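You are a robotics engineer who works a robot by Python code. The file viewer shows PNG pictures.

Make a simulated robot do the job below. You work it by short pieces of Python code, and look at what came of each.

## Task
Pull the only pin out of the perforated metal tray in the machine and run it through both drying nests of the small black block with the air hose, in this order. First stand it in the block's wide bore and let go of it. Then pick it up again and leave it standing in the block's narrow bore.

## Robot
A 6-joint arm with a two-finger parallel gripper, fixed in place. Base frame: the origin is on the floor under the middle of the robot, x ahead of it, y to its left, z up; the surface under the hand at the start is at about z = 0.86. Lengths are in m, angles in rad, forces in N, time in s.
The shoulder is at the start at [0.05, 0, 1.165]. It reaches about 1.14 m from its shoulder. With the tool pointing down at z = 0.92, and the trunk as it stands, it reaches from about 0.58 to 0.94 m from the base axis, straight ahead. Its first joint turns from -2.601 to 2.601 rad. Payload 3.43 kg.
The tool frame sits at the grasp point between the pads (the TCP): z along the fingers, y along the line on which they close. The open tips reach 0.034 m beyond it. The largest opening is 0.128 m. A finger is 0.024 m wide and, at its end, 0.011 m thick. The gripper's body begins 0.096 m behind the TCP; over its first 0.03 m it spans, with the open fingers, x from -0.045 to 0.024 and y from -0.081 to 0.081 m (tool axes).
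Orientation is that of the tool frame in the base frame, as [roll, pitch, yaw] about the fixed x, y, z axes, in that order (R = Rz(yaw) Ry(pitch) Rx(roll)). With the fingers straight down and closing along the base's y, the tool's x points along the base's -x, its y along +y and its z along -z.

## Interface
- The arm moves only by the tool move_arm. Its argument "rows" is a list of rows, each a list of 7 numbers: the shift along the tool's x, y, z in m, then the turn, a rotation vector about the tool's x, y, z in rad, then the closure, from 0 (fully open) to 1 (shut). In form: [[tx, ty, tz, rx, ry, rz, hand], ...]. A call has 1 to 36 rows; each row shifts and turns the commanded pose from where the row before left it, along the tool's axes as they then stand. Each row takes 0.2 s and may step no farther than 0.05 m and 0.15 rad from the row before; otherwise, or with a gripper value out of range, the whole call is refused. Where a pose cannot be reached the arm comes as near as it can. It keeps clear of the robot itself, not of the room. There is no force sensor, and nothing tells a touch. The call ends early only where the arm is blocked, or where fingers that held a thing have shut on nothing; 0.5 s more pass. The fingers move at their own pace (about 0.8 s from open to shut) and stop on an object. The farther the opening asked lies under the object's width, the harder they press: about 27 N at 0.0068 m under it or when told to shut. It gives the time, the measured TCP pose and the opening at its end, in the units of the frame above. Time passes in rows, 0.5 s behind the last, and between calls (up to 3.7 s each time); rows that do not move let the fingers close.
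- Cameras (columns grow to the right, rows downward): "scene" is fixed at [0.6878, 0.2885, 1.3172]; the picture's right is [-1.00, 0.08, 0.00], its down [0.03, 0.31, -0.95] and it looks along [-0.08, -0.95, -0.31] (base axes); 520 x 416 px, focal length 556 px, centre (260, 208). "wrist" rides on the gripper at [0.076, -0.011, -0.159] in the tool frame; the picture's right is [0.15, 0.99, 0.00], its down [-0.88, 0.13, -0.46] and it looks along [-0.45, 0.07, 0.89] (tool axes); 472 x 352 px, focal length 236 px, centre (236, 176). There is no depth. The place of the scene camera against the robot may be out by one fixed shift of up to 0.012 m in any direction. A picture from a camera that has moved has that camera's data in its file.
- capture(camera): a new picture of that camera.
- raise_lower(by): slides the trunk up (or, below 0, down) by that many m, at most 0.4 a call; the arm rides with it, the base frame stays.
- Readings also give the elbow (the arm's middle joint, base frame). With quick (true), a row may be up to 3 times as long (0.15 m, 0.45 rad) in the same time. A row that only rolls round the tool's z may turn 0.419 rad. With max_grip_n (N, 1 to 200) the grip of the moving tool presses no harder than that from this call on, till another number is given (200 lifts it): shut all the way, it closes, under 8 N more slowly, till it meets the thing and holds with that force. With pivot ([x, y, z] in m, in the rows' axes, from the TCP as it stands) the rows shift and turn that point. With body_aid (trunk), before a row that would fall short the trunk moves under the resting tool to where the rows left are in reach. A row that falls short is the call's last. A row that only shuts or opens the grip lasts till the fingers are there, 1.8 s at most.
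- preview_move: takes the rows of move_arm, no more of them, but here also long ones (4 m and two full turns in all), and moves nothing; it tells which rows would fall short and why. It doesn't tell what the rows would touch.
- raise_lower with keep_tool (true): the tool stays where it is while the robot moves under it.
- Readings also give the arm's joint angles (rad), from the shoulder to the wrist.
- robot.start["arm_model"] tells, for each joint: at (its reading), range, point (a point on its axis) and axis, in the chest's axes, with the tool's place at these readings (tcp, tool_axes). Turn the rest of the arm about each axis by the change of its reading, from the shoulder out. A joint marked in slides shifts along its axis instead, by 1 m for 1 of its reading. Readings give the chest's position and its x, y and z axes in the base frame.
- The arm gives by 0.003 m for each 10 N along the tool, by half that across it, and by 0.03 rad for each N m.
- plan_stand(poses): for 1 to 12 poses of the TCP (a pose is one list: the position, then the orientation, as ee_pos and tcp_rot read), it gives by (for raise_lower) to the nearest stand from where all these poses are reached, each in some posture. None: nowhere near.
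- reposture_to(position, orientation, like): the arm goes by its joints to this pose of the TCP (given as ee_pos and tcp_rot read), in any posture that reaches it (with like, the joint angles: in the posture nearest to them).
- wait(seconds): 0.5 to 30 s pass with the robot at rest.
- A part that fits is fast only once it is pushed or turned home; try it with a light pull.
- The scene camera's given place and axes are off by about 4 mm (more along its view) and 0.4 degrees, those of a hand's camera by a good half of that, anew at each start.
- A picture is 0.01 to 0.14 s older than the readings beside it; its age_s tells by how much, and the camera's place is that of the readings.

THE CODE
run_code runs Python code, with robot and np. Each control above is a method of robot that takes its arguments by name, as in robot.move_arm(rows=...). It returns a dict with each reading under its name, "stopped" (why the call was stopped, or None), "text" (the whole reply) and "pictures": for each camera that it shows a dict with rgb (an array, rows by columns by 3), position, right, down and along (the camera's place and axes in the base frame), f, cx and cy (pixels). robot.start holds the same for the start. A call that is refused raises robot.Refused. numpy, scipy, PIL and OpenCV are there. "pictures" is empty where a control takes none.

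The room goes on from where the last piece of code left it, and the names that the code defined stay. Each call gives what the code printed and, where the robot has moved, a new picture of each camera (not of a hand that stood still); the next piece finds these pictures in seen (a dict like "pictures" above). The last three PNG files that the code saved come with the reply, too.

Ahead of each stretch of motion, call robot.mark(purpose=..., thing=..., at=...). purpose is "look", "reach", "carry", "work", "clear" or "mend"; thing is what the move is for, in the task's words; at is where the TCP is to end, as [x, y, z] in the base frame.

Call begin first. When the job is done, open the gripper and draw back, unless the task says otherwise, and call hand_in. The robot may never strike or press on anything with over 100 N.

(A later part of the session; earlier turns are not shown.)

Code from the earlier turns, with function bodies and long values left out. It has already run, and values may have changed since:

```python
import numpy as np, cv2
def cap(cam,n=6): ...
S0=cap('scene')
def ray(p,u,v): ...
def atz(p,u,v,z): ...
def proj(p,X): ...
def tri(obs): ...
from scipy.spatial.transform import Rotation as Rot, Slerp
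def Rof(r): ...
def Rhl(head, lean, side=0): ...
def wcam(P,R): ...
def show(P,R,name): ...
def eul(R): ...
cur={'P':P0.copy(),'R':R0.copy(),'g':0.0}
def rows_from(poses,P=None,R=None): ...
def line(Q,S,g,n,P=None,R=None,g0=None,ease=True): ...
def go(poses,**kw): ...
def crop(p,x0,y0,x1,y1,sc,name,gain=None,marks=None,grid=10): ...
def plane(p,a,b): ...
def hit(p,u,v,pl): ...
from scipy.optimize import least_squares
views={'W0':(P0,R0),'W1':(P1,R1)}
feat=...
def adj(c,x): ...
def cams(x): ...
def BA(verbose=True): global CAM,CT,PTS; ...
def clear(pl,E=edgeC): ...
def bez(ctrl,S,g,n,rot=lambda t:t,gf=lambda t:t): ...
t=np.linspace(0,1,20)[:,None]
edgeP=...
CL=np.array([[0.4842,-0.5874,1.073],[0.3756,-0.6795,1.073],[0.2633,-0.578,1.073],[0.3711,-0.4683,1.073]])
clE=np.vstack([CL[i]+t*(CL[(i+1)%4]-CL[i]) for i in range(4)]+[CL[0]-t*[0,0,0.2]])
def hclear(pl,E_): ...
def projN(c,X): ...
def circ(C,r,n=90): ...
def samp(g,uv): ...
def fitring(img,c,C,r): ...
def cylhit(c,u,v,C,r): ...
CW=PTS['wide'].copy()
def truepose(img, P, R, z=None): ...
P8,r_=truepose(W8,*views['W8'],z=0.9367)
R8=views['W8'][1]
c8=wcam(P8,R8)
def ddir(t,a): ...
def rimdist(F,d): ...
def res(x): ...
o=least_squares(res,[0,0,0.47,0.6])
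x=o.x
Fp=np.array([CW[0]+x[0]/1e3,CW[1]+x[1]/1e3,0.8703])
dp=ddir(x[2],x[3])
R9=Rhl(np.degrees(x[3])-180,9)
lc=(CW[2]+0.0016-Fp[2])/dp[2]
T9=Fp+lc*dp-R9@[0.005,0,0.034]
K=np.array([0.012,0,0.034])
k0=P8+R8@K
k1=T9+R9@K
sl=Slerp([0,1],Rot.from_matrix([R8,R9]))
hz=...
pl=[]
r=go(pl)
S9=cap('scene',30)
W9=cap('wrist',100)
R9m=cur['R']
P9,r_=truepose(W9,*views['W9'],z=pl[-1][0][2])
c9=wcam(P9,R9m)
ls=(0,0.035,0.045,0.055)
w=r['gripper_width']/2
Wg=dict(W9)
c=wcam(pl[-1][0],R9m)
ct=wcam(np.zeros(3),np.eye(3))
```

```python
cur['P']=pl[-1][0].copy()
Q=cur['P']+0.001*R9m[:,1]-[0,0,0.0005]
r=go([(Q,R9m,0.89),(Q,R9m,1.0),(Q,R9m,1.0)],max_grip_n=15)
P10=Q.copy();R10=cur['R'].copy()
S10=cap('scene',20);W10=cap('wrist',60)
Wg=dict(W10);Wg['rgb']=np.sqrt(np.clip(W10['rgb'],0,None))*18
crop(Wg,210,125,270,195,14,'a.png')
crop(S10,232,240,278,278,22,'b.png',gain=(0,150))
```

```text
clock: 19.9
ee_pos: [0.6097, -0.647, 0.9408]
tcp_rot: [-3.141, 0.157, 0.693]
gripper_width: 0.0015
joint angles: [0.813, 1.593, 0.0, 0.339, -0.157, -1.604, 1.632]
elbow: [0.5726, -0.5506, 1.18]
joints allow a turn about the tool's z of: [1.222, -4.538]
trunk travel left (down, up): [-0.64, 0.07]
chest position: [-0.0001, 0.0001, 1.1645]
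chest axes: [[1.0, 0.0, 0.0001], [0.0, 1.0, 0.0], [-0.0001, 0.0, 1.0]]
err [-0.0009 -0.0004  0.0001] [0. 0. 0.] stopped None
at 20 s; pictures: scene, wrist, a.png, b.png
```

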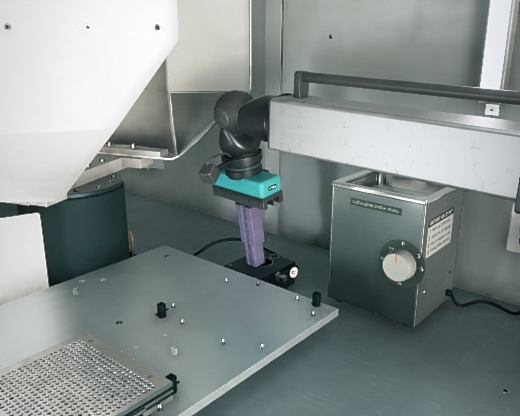

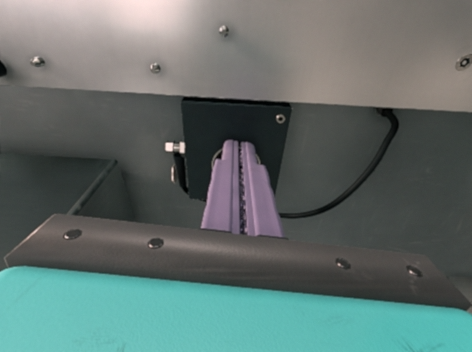

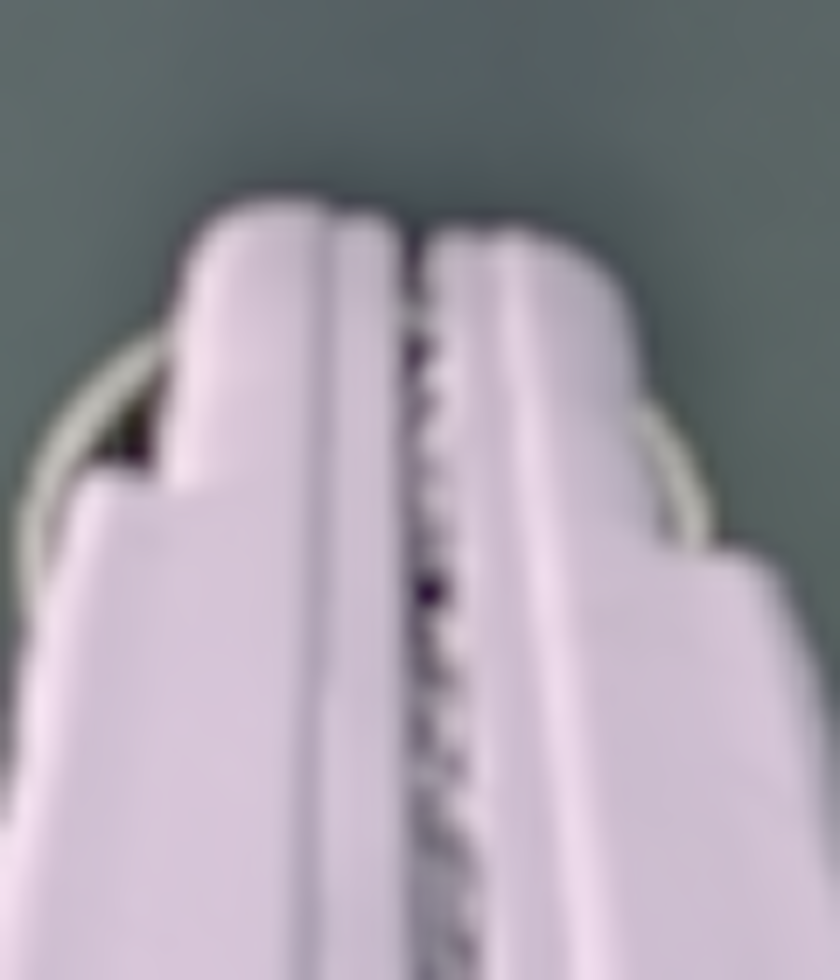

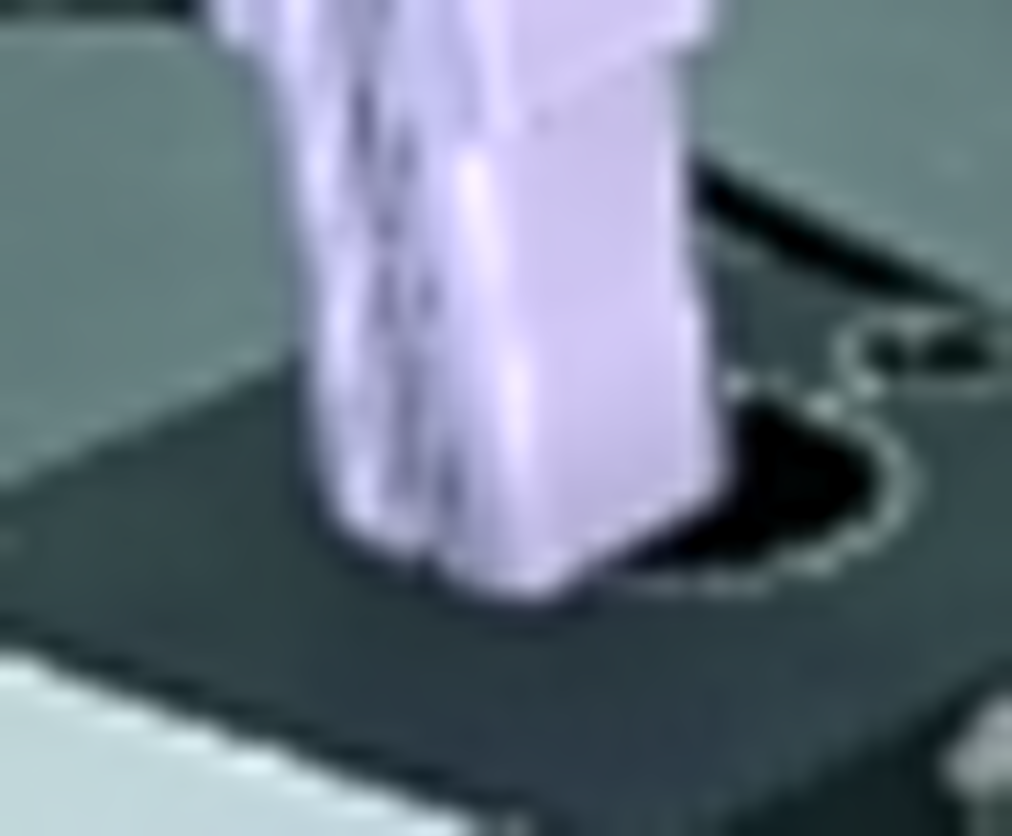

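```python
cur['P']=P10.copy();cur['R']=R10
DT2=R10.T@dp;DT2[1]=0;DT2/=np.linalg.norm(DT2)
GT2=np.array([0.0071,-0.0006,0.0300]);FT2=GT2-DT2*((P10+R10@GT2)[2]-0.8703)/dp[2]
print(DT2,FT2,P10+R10@FT2-CW)
hd=np.degrees(np.arctan2(-R10[1,0],-R10[0,0]));ln=-np.degrees(np.arctan2(DT2[0],-DT2[2]));print(hd,ln)
RN=Rhl(hd,ln);print(RN@DT2)
CN=PTS['nar'].copy();f0=P10+R10@FT2
sl=Slerp([0,1],Rot.from_matrix([R10,RN]))
pl=[]
for dz,fr_,fx in [(0.003,0,0),(0.009,0.05,0),(0.016,0.17,0),(0.024,0.34,0.0),(0.031,0.52,0.0),(0.037,0.70,0.02),(0.042,0.85,0.05),(0.045,0.95,0.1),(0.047,1,0.15)]:
    f=f0+(CN-f0)*fx;f[2]=f0[2]+dz;Rr=sl(fr_).as_matrix();pl.append((f-Rr@FT2,Rr,1.0))
rest=[(CN+[0,0,z]-RN@FT2,RN,1.0) for z in(0.012,-0.01,-0.035)]
clF=np.vstack([clE]+[CL[0]+(CL[1]-CL[0])*t-[0,0,z] for z in np.arange(0,0.1,0.01)])
a=pl+rest
cl=[hclear(a,clF),hclear(a,edgeP),clear(a,clE),clear(a,edgeP),np.array([((P-0.246*R[:,2])[:2].sum()+0.385)/1.414 for P,R,_ in a])]
print(*cl,sep='\n');tx=robot.preview_move(rows=rows_from(a))['text'];print(tx)
if 'every row' in tx and cl[0].min()>0.03 and cl[1].min()>0.03:
    robot.mark(purpose='carry',thing='pin from the wide bore to the narrow bore',at=[float(x) for x in rest[-1][0]])
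    r=go(pl);P11=pl[-1][0];R11=cur['R'].copy()
    S11=cap('scene',40);W11=cap('wrist',40)
    crop(S11,240,215,300,275,16,'a.png',gain=(0,120),marks=[proj(CAM['S'],P11+R11@(FT2+l*DT2)) for l in(0,0.041)])
    crop(W11,170,120,320,250,7,'b.png',gain=(0,150))
```

```text
[ 0.3379  0.     -0.9412] [-0.0082 -0.0006  0.0725] [ 0.0001  0.0007 -0.0345]
-140.29402479743393 -19.7477390791815
[-0. -0.  1.]
[0.0498 0.048  0.0459 0.0453 0.0451 0.045  0.0448 0.0449 0.0449 0.0463 0.0464 0.0459]
[0.1017 0.0974 0.09   0.0823 0.0783 0.0796 0.0752 0.0723 0.0713 0.0641 0.0771 0.0933]
[0.139  0.1389 0.1371 0.1343 0.1298 0.1272 0.1264 0.1264 0.1264 0.1277 0.1137 0.097 ]
[0.1943 0.1894 0.178  0.1607 0.1448 0.1332 0.1279 0.1267 0.1266 0.1287 0.1308 0.1337]
[0.2851 0.2772 0.2583 0.2313 0.2027 0.1735 0.149  0.1318 0.1224 0.091  0.091  0.091 ]
every row is in reach
clock: 22.2
ee_pos: [0.5788, -0.6735, 0.9886]
tcp_rot: [3.138, -0.351, 0.693]
gripper_width: 0.0019
joint angles: [1.005, 1.634, 0.0, 0.344, 0.351, -1.67, 1.473]
elbow: [0.458, -0.6433, 1.2127]
joints allow a turn about the tool's z of: [1.396, -4.363]
trunk travel left (down, up): [-0.64, 0.07]
chest position: [-0.0, 0.0001, 1.1645]
chest axes: [[1.0, 0.0, 0.0], [0.0, 1.0, 0.0], [0.0, 0.0, 1.0]]
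err [ 0.0002 -0.      0.0003] [ 0.0014 -0.007  -0.0012] stopped None
at 22 s; pictures: scene, wrist, a.png, b.png
```

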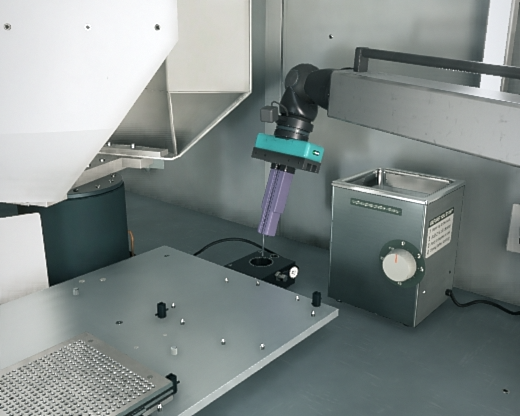

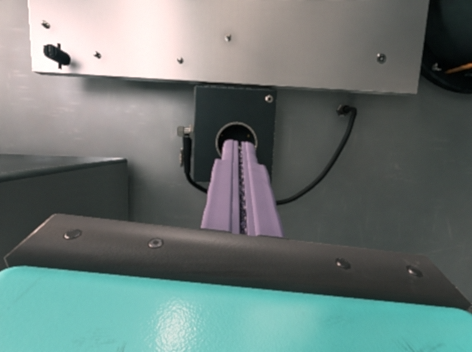

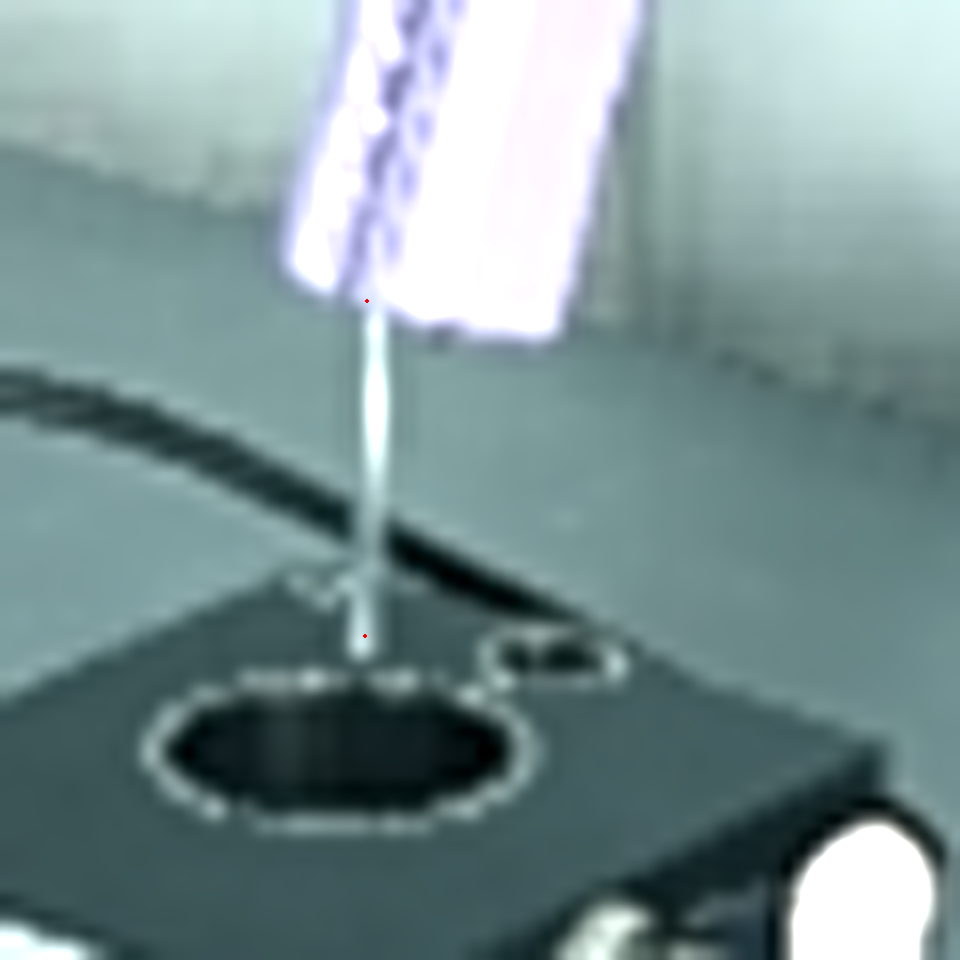

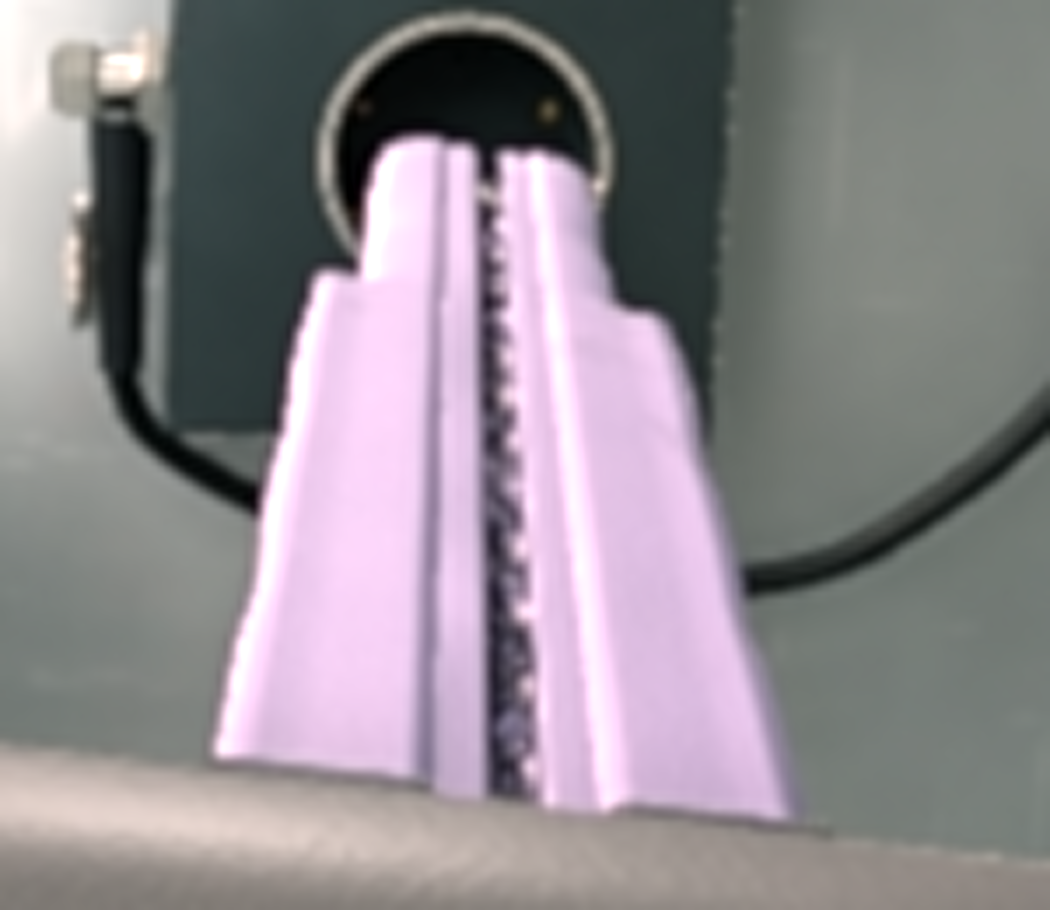

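```python
P11t,r_=truepose(W11,P11,R11);print(P11t-P11,r_)
padpl=(P11t-0.0006*R11[:,1],R11[:,1])
off=proj(CAM['S'],CW)-np.array(feat['wide']['S']);print(off)
Ff=hit(CAM['S'],262.6+off[0],255.8+off[1],padpl);Tt=hit(CAM['S'],263.5+off[0],237+off[1],padpl)
print(Ff,Tt,R11.T@(Ff-P11t),R11.T@(Tt-P11t))
FT3=R11.T@(Ff-P11t);DT3=(GT2-FT3);DT3/=np.linalg.norm(DT3);D_=R11.T@(Tt-Ff);D_/=np.linalg.norm(D_);print(DT3,D_)
DT3=(DT3+D_)/2;ln=-np.degrees(np.arctan2(DT3[0],-DT3[2]));print(ln)
assert abs(ln+18)<4 and np.linalg.norm(FT3-FT2)<0.005
RN=Rhl(hd,ln);cur['P']=P11t.copy();cur['R']=R11
sl=Slerp([0,1],Rot.from_matrix([R11,RN]));pl=[]
for fx,z in[(0.12,0.0115),(0.38,0.012),(0.66,0.0115),(0.88,0.0095),(0.98,0.007),(1,0.0045)]:
    f=Ff+(CN-Ff)*fx;f[2]=CN[2]+z;Rr=sl(fx).as_matrix();pl.append((f-Rr@FT3,Rr,1.0))
r=go(pl);P12=pl[-1][0];R12=cur['R'].copy()
S12=cap('scene',40);W12=cap('wrist',40)
P12t,r_=truepose(W12,P12,R12);print(P12t-P12,r_,P12t+R12@FT3-CN)
crop(S12,250,220,305,275,18,'a.png',gain=(0,120),marks=[proj(CAM['S'],CN+[0,0,z])-off for z in(0,0.0045,0.04)])
c=wcam(P12t,R12)
crop(W12,170,70,320,200,7,'b.png',gain=(0,150),marks=list(projN(c,circ(CN,0.0065,16)))+[proj(c,P12t+R12@FT3),proj(c,PTS['b1']),proj(c,PTS['b2'])])
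```

```text
[-0.0005 -0.0003  0.    ] 0.02140023722039828
[-0.2142 -0.0943]
[ 0.5925 -0.6614  0.9159] [ 0.5908 -0.6627  0.9523] [-0.0071 -0.0006  0.0746] [ 0.0034 -0.0006  0.0396]
[ 0.3031 -0.     -0.953 ] [ 0.2878 -0.     -0.9577]
-17.18587930333556
clock: 23.9
ee_pos: [0.5576, -0.6949, 0.983]
tcp_rot: [-3.138, -0.3, 0.689]
gripper_width: 0.0019
joint angles: [1.025, 1.632, 0.0, 0.349, 0.297, -1.676, 1.452]
elbow: [0.4497, -0.6575, 1.213]
joints allow a turn about the tool's z of: [1.571, -4.363]
trunk travel left (down, up): [-0.64, 0.07]
chest position: [-0.0001, 0.0001, 1.1645]
chest axes: [[1.0, 0.0, 0.0001], [0.0, 1.0, 0.0], [-0.0001, 0.0, 1.0]]
err [ 0.0009 -0.0011  0.0002] [ 0.0027  0.0021 -0.0029] stopped None
[0.0008 0.0003 0.    ] 0.021534933127912964 [0.0007 0.0004 0.0045]
at 24 s; pictures: scene, wrist, a.png, b.png
```

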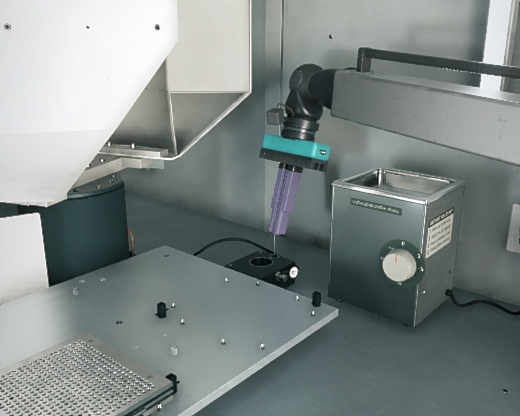

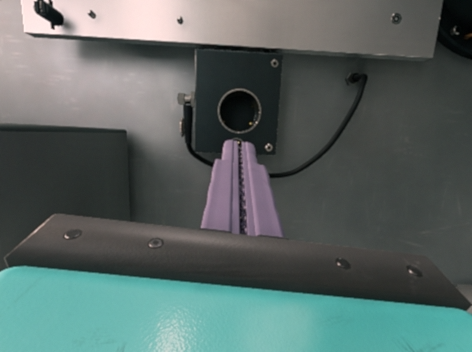

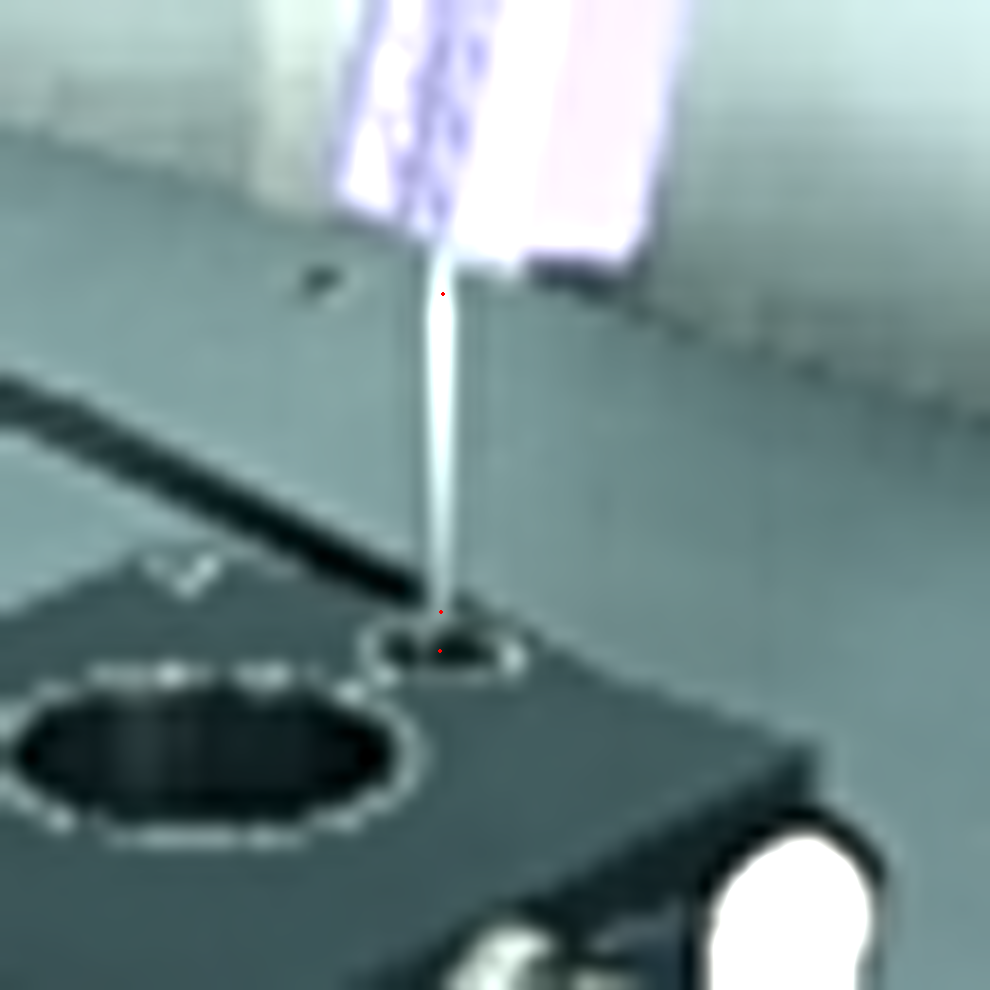

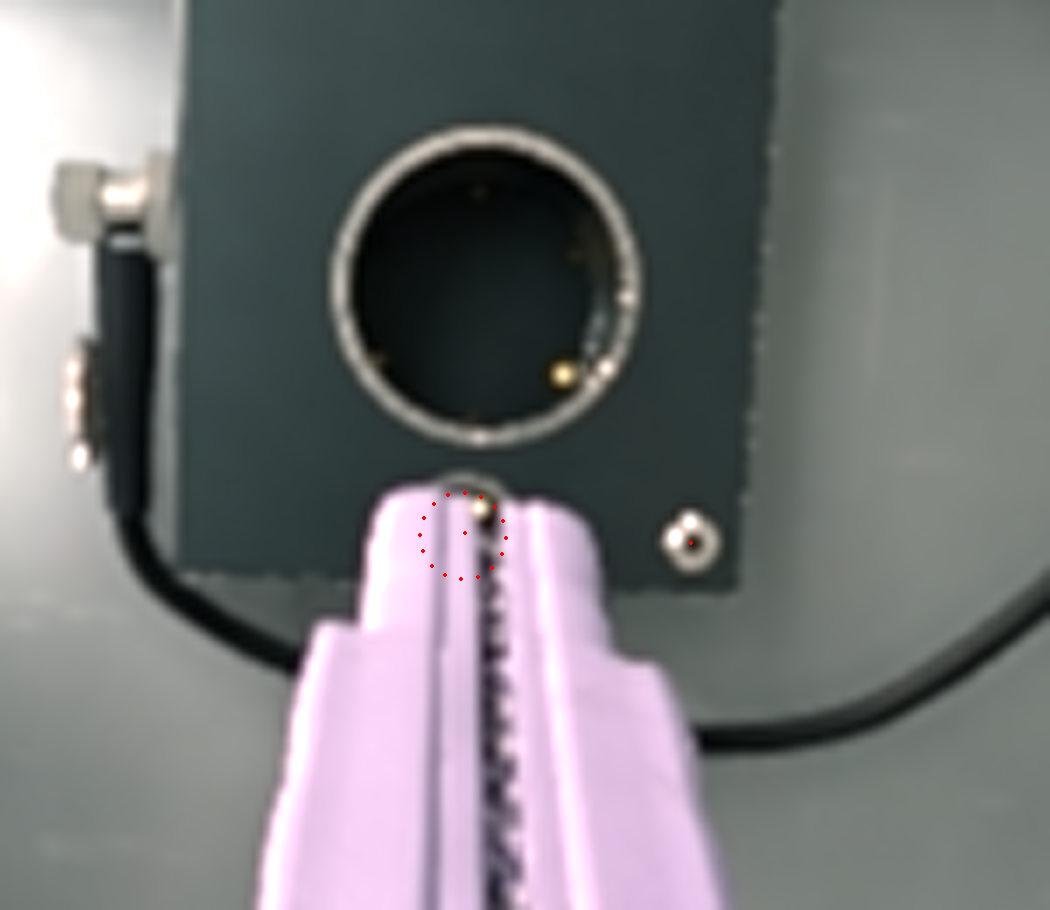

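```python
cur['P']=P12t.copy();cur['R']=R12
TN=CN+[0,0,-0.0358]-R12@FT3;print('corner over top',(TN+R12@[-0.012,0,0.034])[2]-CN[2])
robot.mark(purpose='carry',thing='pin into the narrow bore of the black block',at=[float(x) for x in TN])
r=go([(P12t+(TN-P12t)*f,R12,1.0) for f in[0.07,0.22,0.42,0.61,0.76,0.87,0.94,0.98,1.0]])
R13=cur['R'].copy();S13=cap('scene',20);W13=cap('wrist',40)
P13,r_=truepose(W13,TN,R13);print(P13-TN,r_);c=wcam(P13,R13)
crop(S13,250,220,305,275,18,'a.png',gain=(0,150),marks=[proj(CAM['S'],P13+R13@[a,b,0.034]) for a in(-.012,.012) for b in(-.0127,.0127)])
crop(W13,170,50,320,200,7,'b.png',gain=(0,150),marks=[proj(c,PTS['b1']),proj(c,PTS['b2'])])
```

```text
corner over top 0.0014962098650530553
clock: 26.0
ee_pos: [0.5558, -0.693, 0.9419]
tcp_rot: [3.141, -0.294, 0.693]
gripper_width: 0.0019
joint angles: [1.023, 1.587, 0.0, 0.347, 0.291, -1.625, 1.436]
elbow: [0.4493, -0.6561, 1.1756]
joints allow a turn about the tool's z of: [1.571, -4.363]
trunk travel left (down, up): [-0.64, 0.07]
chest position: [-0.0001, 0.0001, 1.1645]
chest axes: [[1.0, 0.0, 0.0001], [0.0, 1.0, 0.0], [-0.0001, 0.0, 1.0]]
err [-0.001   0.001  -0.0006] [-0.0069  0.0021  0.0028] stopped None
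[-0.0001  0.0001  0.    ] 0.021503211160139996
at 26 s; pictures: scene, wrist, a.png, b.png
```

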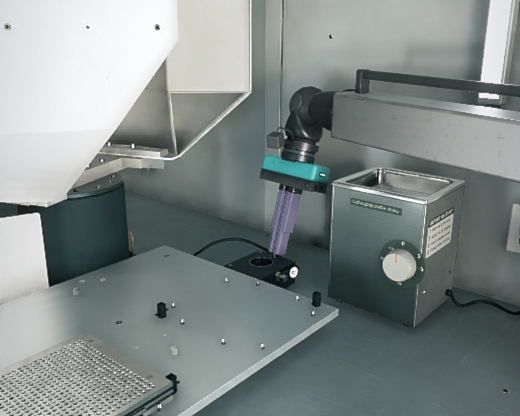

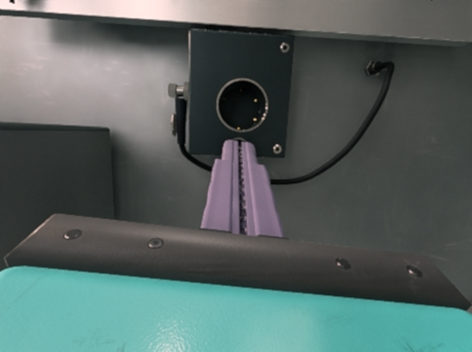

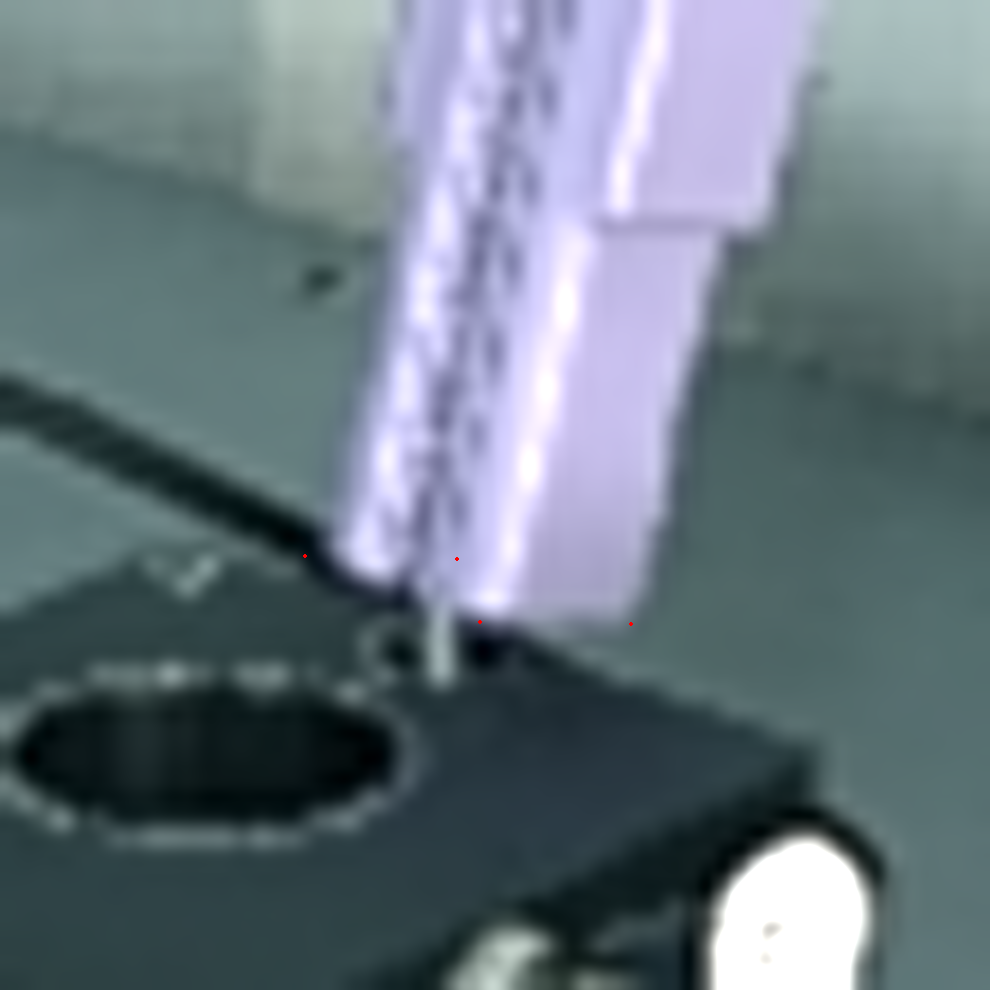

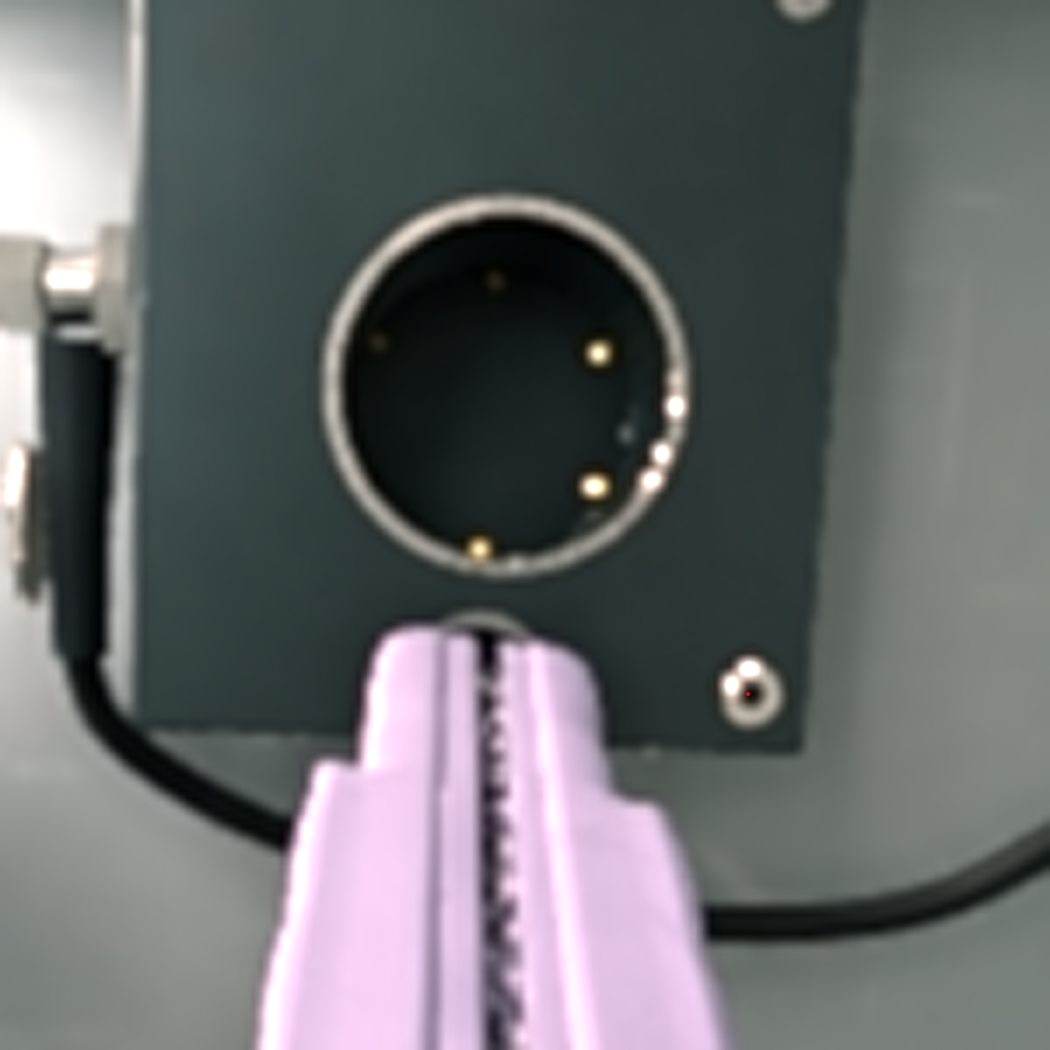

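```python
cur['P']=P13.copy();cur['R']=R13;cur['g']=0.72
RE=Rhl(hd,5);PE=np.array([0.578,-0.672,1.045])
pl=[(P13,R13,0.72)]+bez([P13+[0,0,0.055],PE],RE,0.0,8,rot=lambda t:(t-0.15)/0.85,gf=lambda t:(t-0.1)/0.6)
a=hclear(pl,clF);b=hclear(pl,edgeP);tx=robot.preview_move(rows=rows_from(pl))['text'];print(a,b,clear(pl,edgeP),tx)
assert a.min()>0.035 and b.min()>0.04 and 'every row' in tx
robot.mark(purpose='clear',thing='pin standing in the narrow bore',at=[float(x) for x in PE])
r=go(pl)
S14=cap('scene',30);W14=cap('wrist',60);R14=cur['R']
P14,r_=truepose(W14,PE,R14);c14=wcam(P14,R14)
crop(S14,245,230,305,280,16,'a.png',gain=(0,130))
u,v=proj(c14,CN).astype(int);print(u,v)
crop(W14,u-30,v-50,u+30,v+20,14,'b.png',gain=(0,130))
D=dict(S14);D['rgb']=np.abs(S14['rgb']-S0['rgb'])*4;crop(D,0,0,520,416,2,'c.png')
```

```text
[0.0465 0.0464 0.0462 0.046  0.0469 0.0553 0.0673 0.0779 0.0846] [0.0908 0.0861 0.0786 0.0721 0.0643 0.0534 0.0476 0.0522 0.0571] [0.1294 0.1285 0.1269 0.1253 0.1269 0.1327 0.1419 0.1494 0.1542] every row is in reach
clock: 29.0
ee_pos: [0.5774, -0.6737, 1.0445]
tcp_rot: [-3.141, 0.088, 0.69]
gripper_width: 0.1281
joint angles: [0.881, 1.717, 0.0, 0.346, -0.089, -1.717, 1.559]
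elbow: [0.5317, -0.5865, 1.2743]
joints allow a turn about the tool's z of: [1.396, -4.538]
trunk travel left (down, up): [-0.64, 0.07]
chest position: [-0.0002, 0.0, 1.1645]
chest axes: [[1.0, 0.0, 0.0002], [0.0, 1.0, 0.0001], [-0.0002, -0.0001, 1.0]]
err [-0.0006 -0.0017 -0.0005] [-0.      0.0009 -0.0031] stopped None
239 125
at 29 s; pictures: scene, wrist, a.png, b.png, c.png
```

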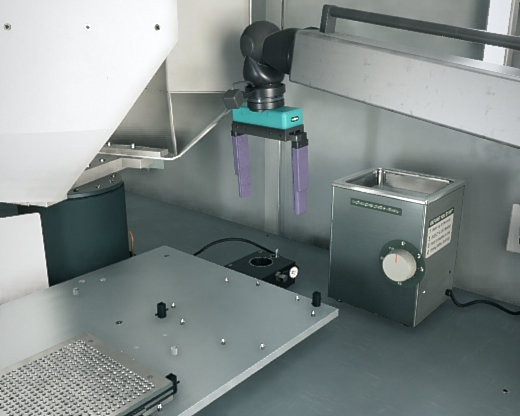

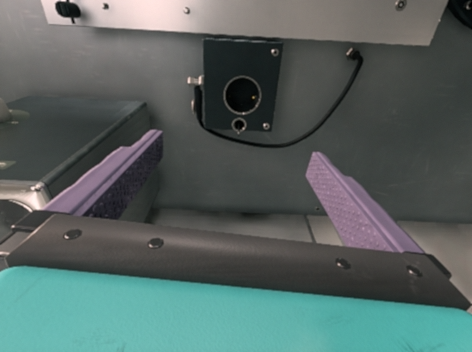

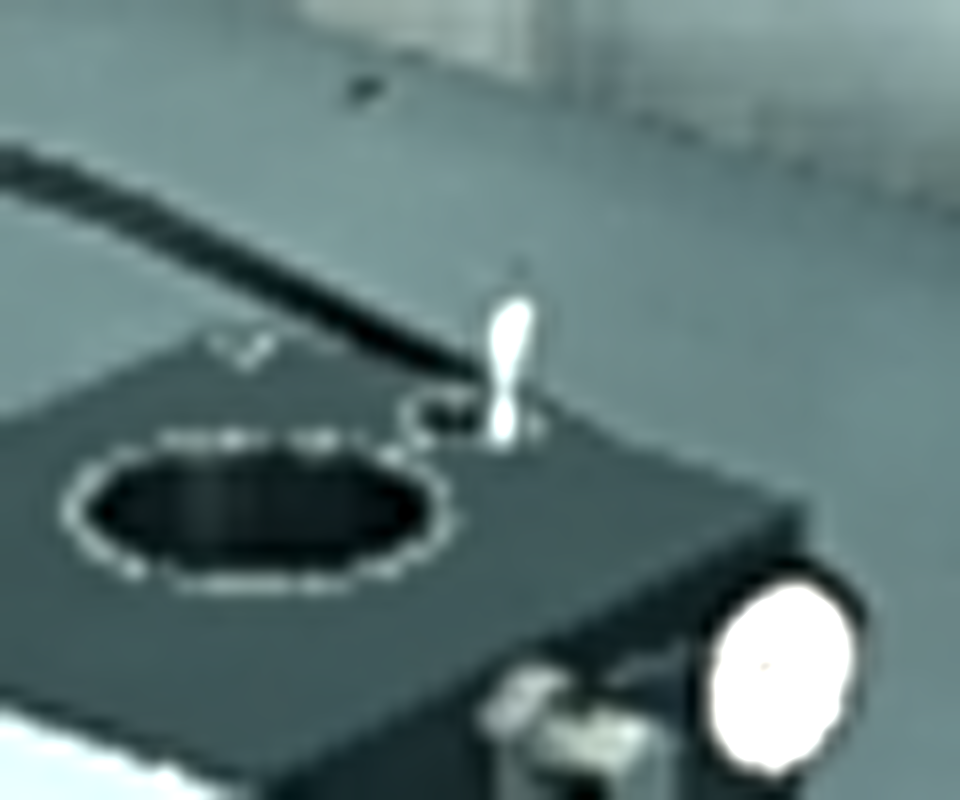

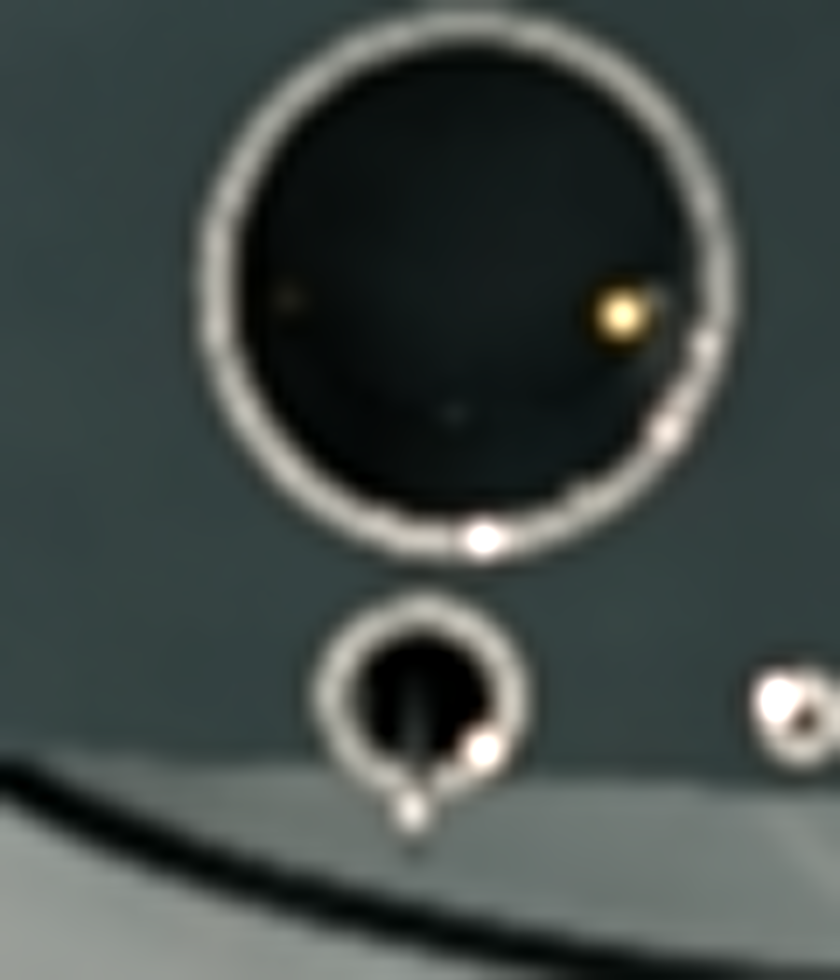

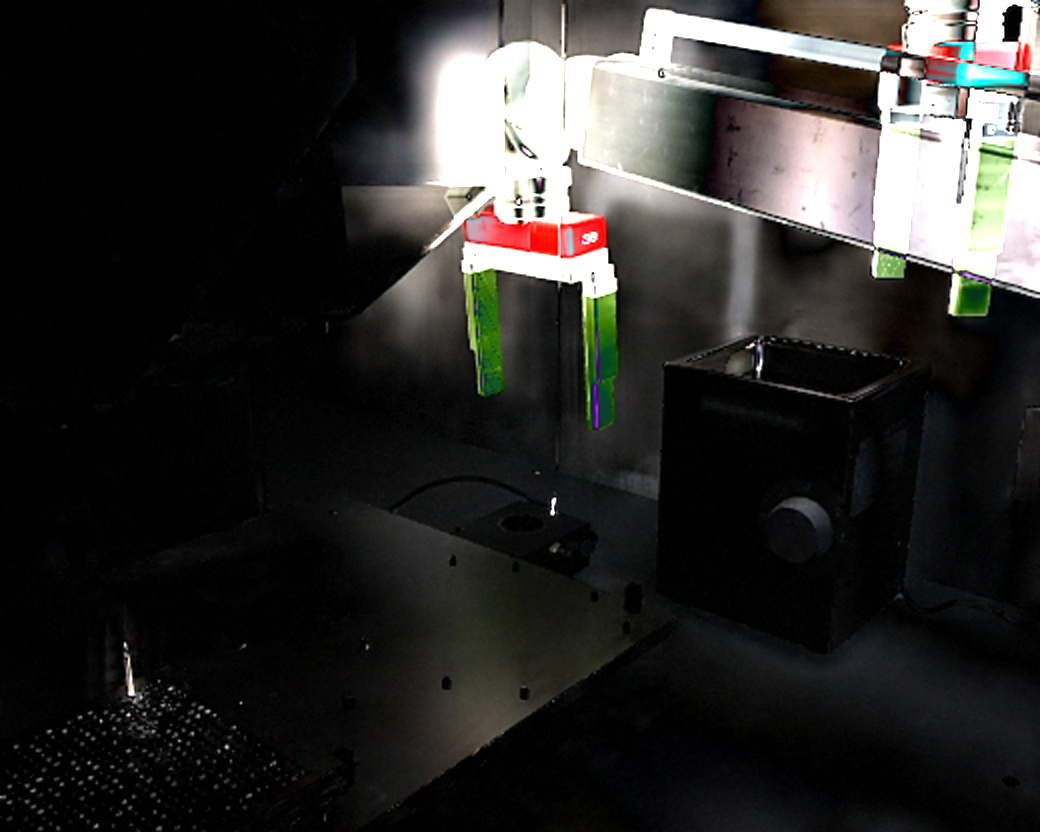

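```python
T,e=tri([(CAM['S'],277.5+off[0],246.3+off[1]),(c14,238.5,136.2)]);print(T-CN,e,np.degrees(np.arcsin(np.linalg.norm((T-CN)[:2])/0.055)))
for nm,(x0,y0,x1,y1) in dict(tray=(0,352,180,416),block=(225,258,300,290),cleaner=(325,170,470,330)).items():
    print(nm,cv2.phaseCorrelate(S0['rgb'].mean(2)[y0:y1,x0:x1].copy(),S14['rgb'].mean(2)[y0:y1,x0:x1].copy()))
```

```text
[-0.006  -0.0055  0.0176] [array([-0.1,  0. ]), array([-0.1,  0.1])] 8.489862597929376
tray ((-0.03058681814013653, 0.008581586057278656), 0.9732188287988764)
block ((0.4712803822148146, -0.018210508541741888), 0.9909889126803555)
cleaner ((0.017287206867621308, 0.012851461468969205), 0.9925422777308548)
at 29 s; pictures: none, as the robot has not moved
```

Request:
hand_in()

```text
Handed in.
```

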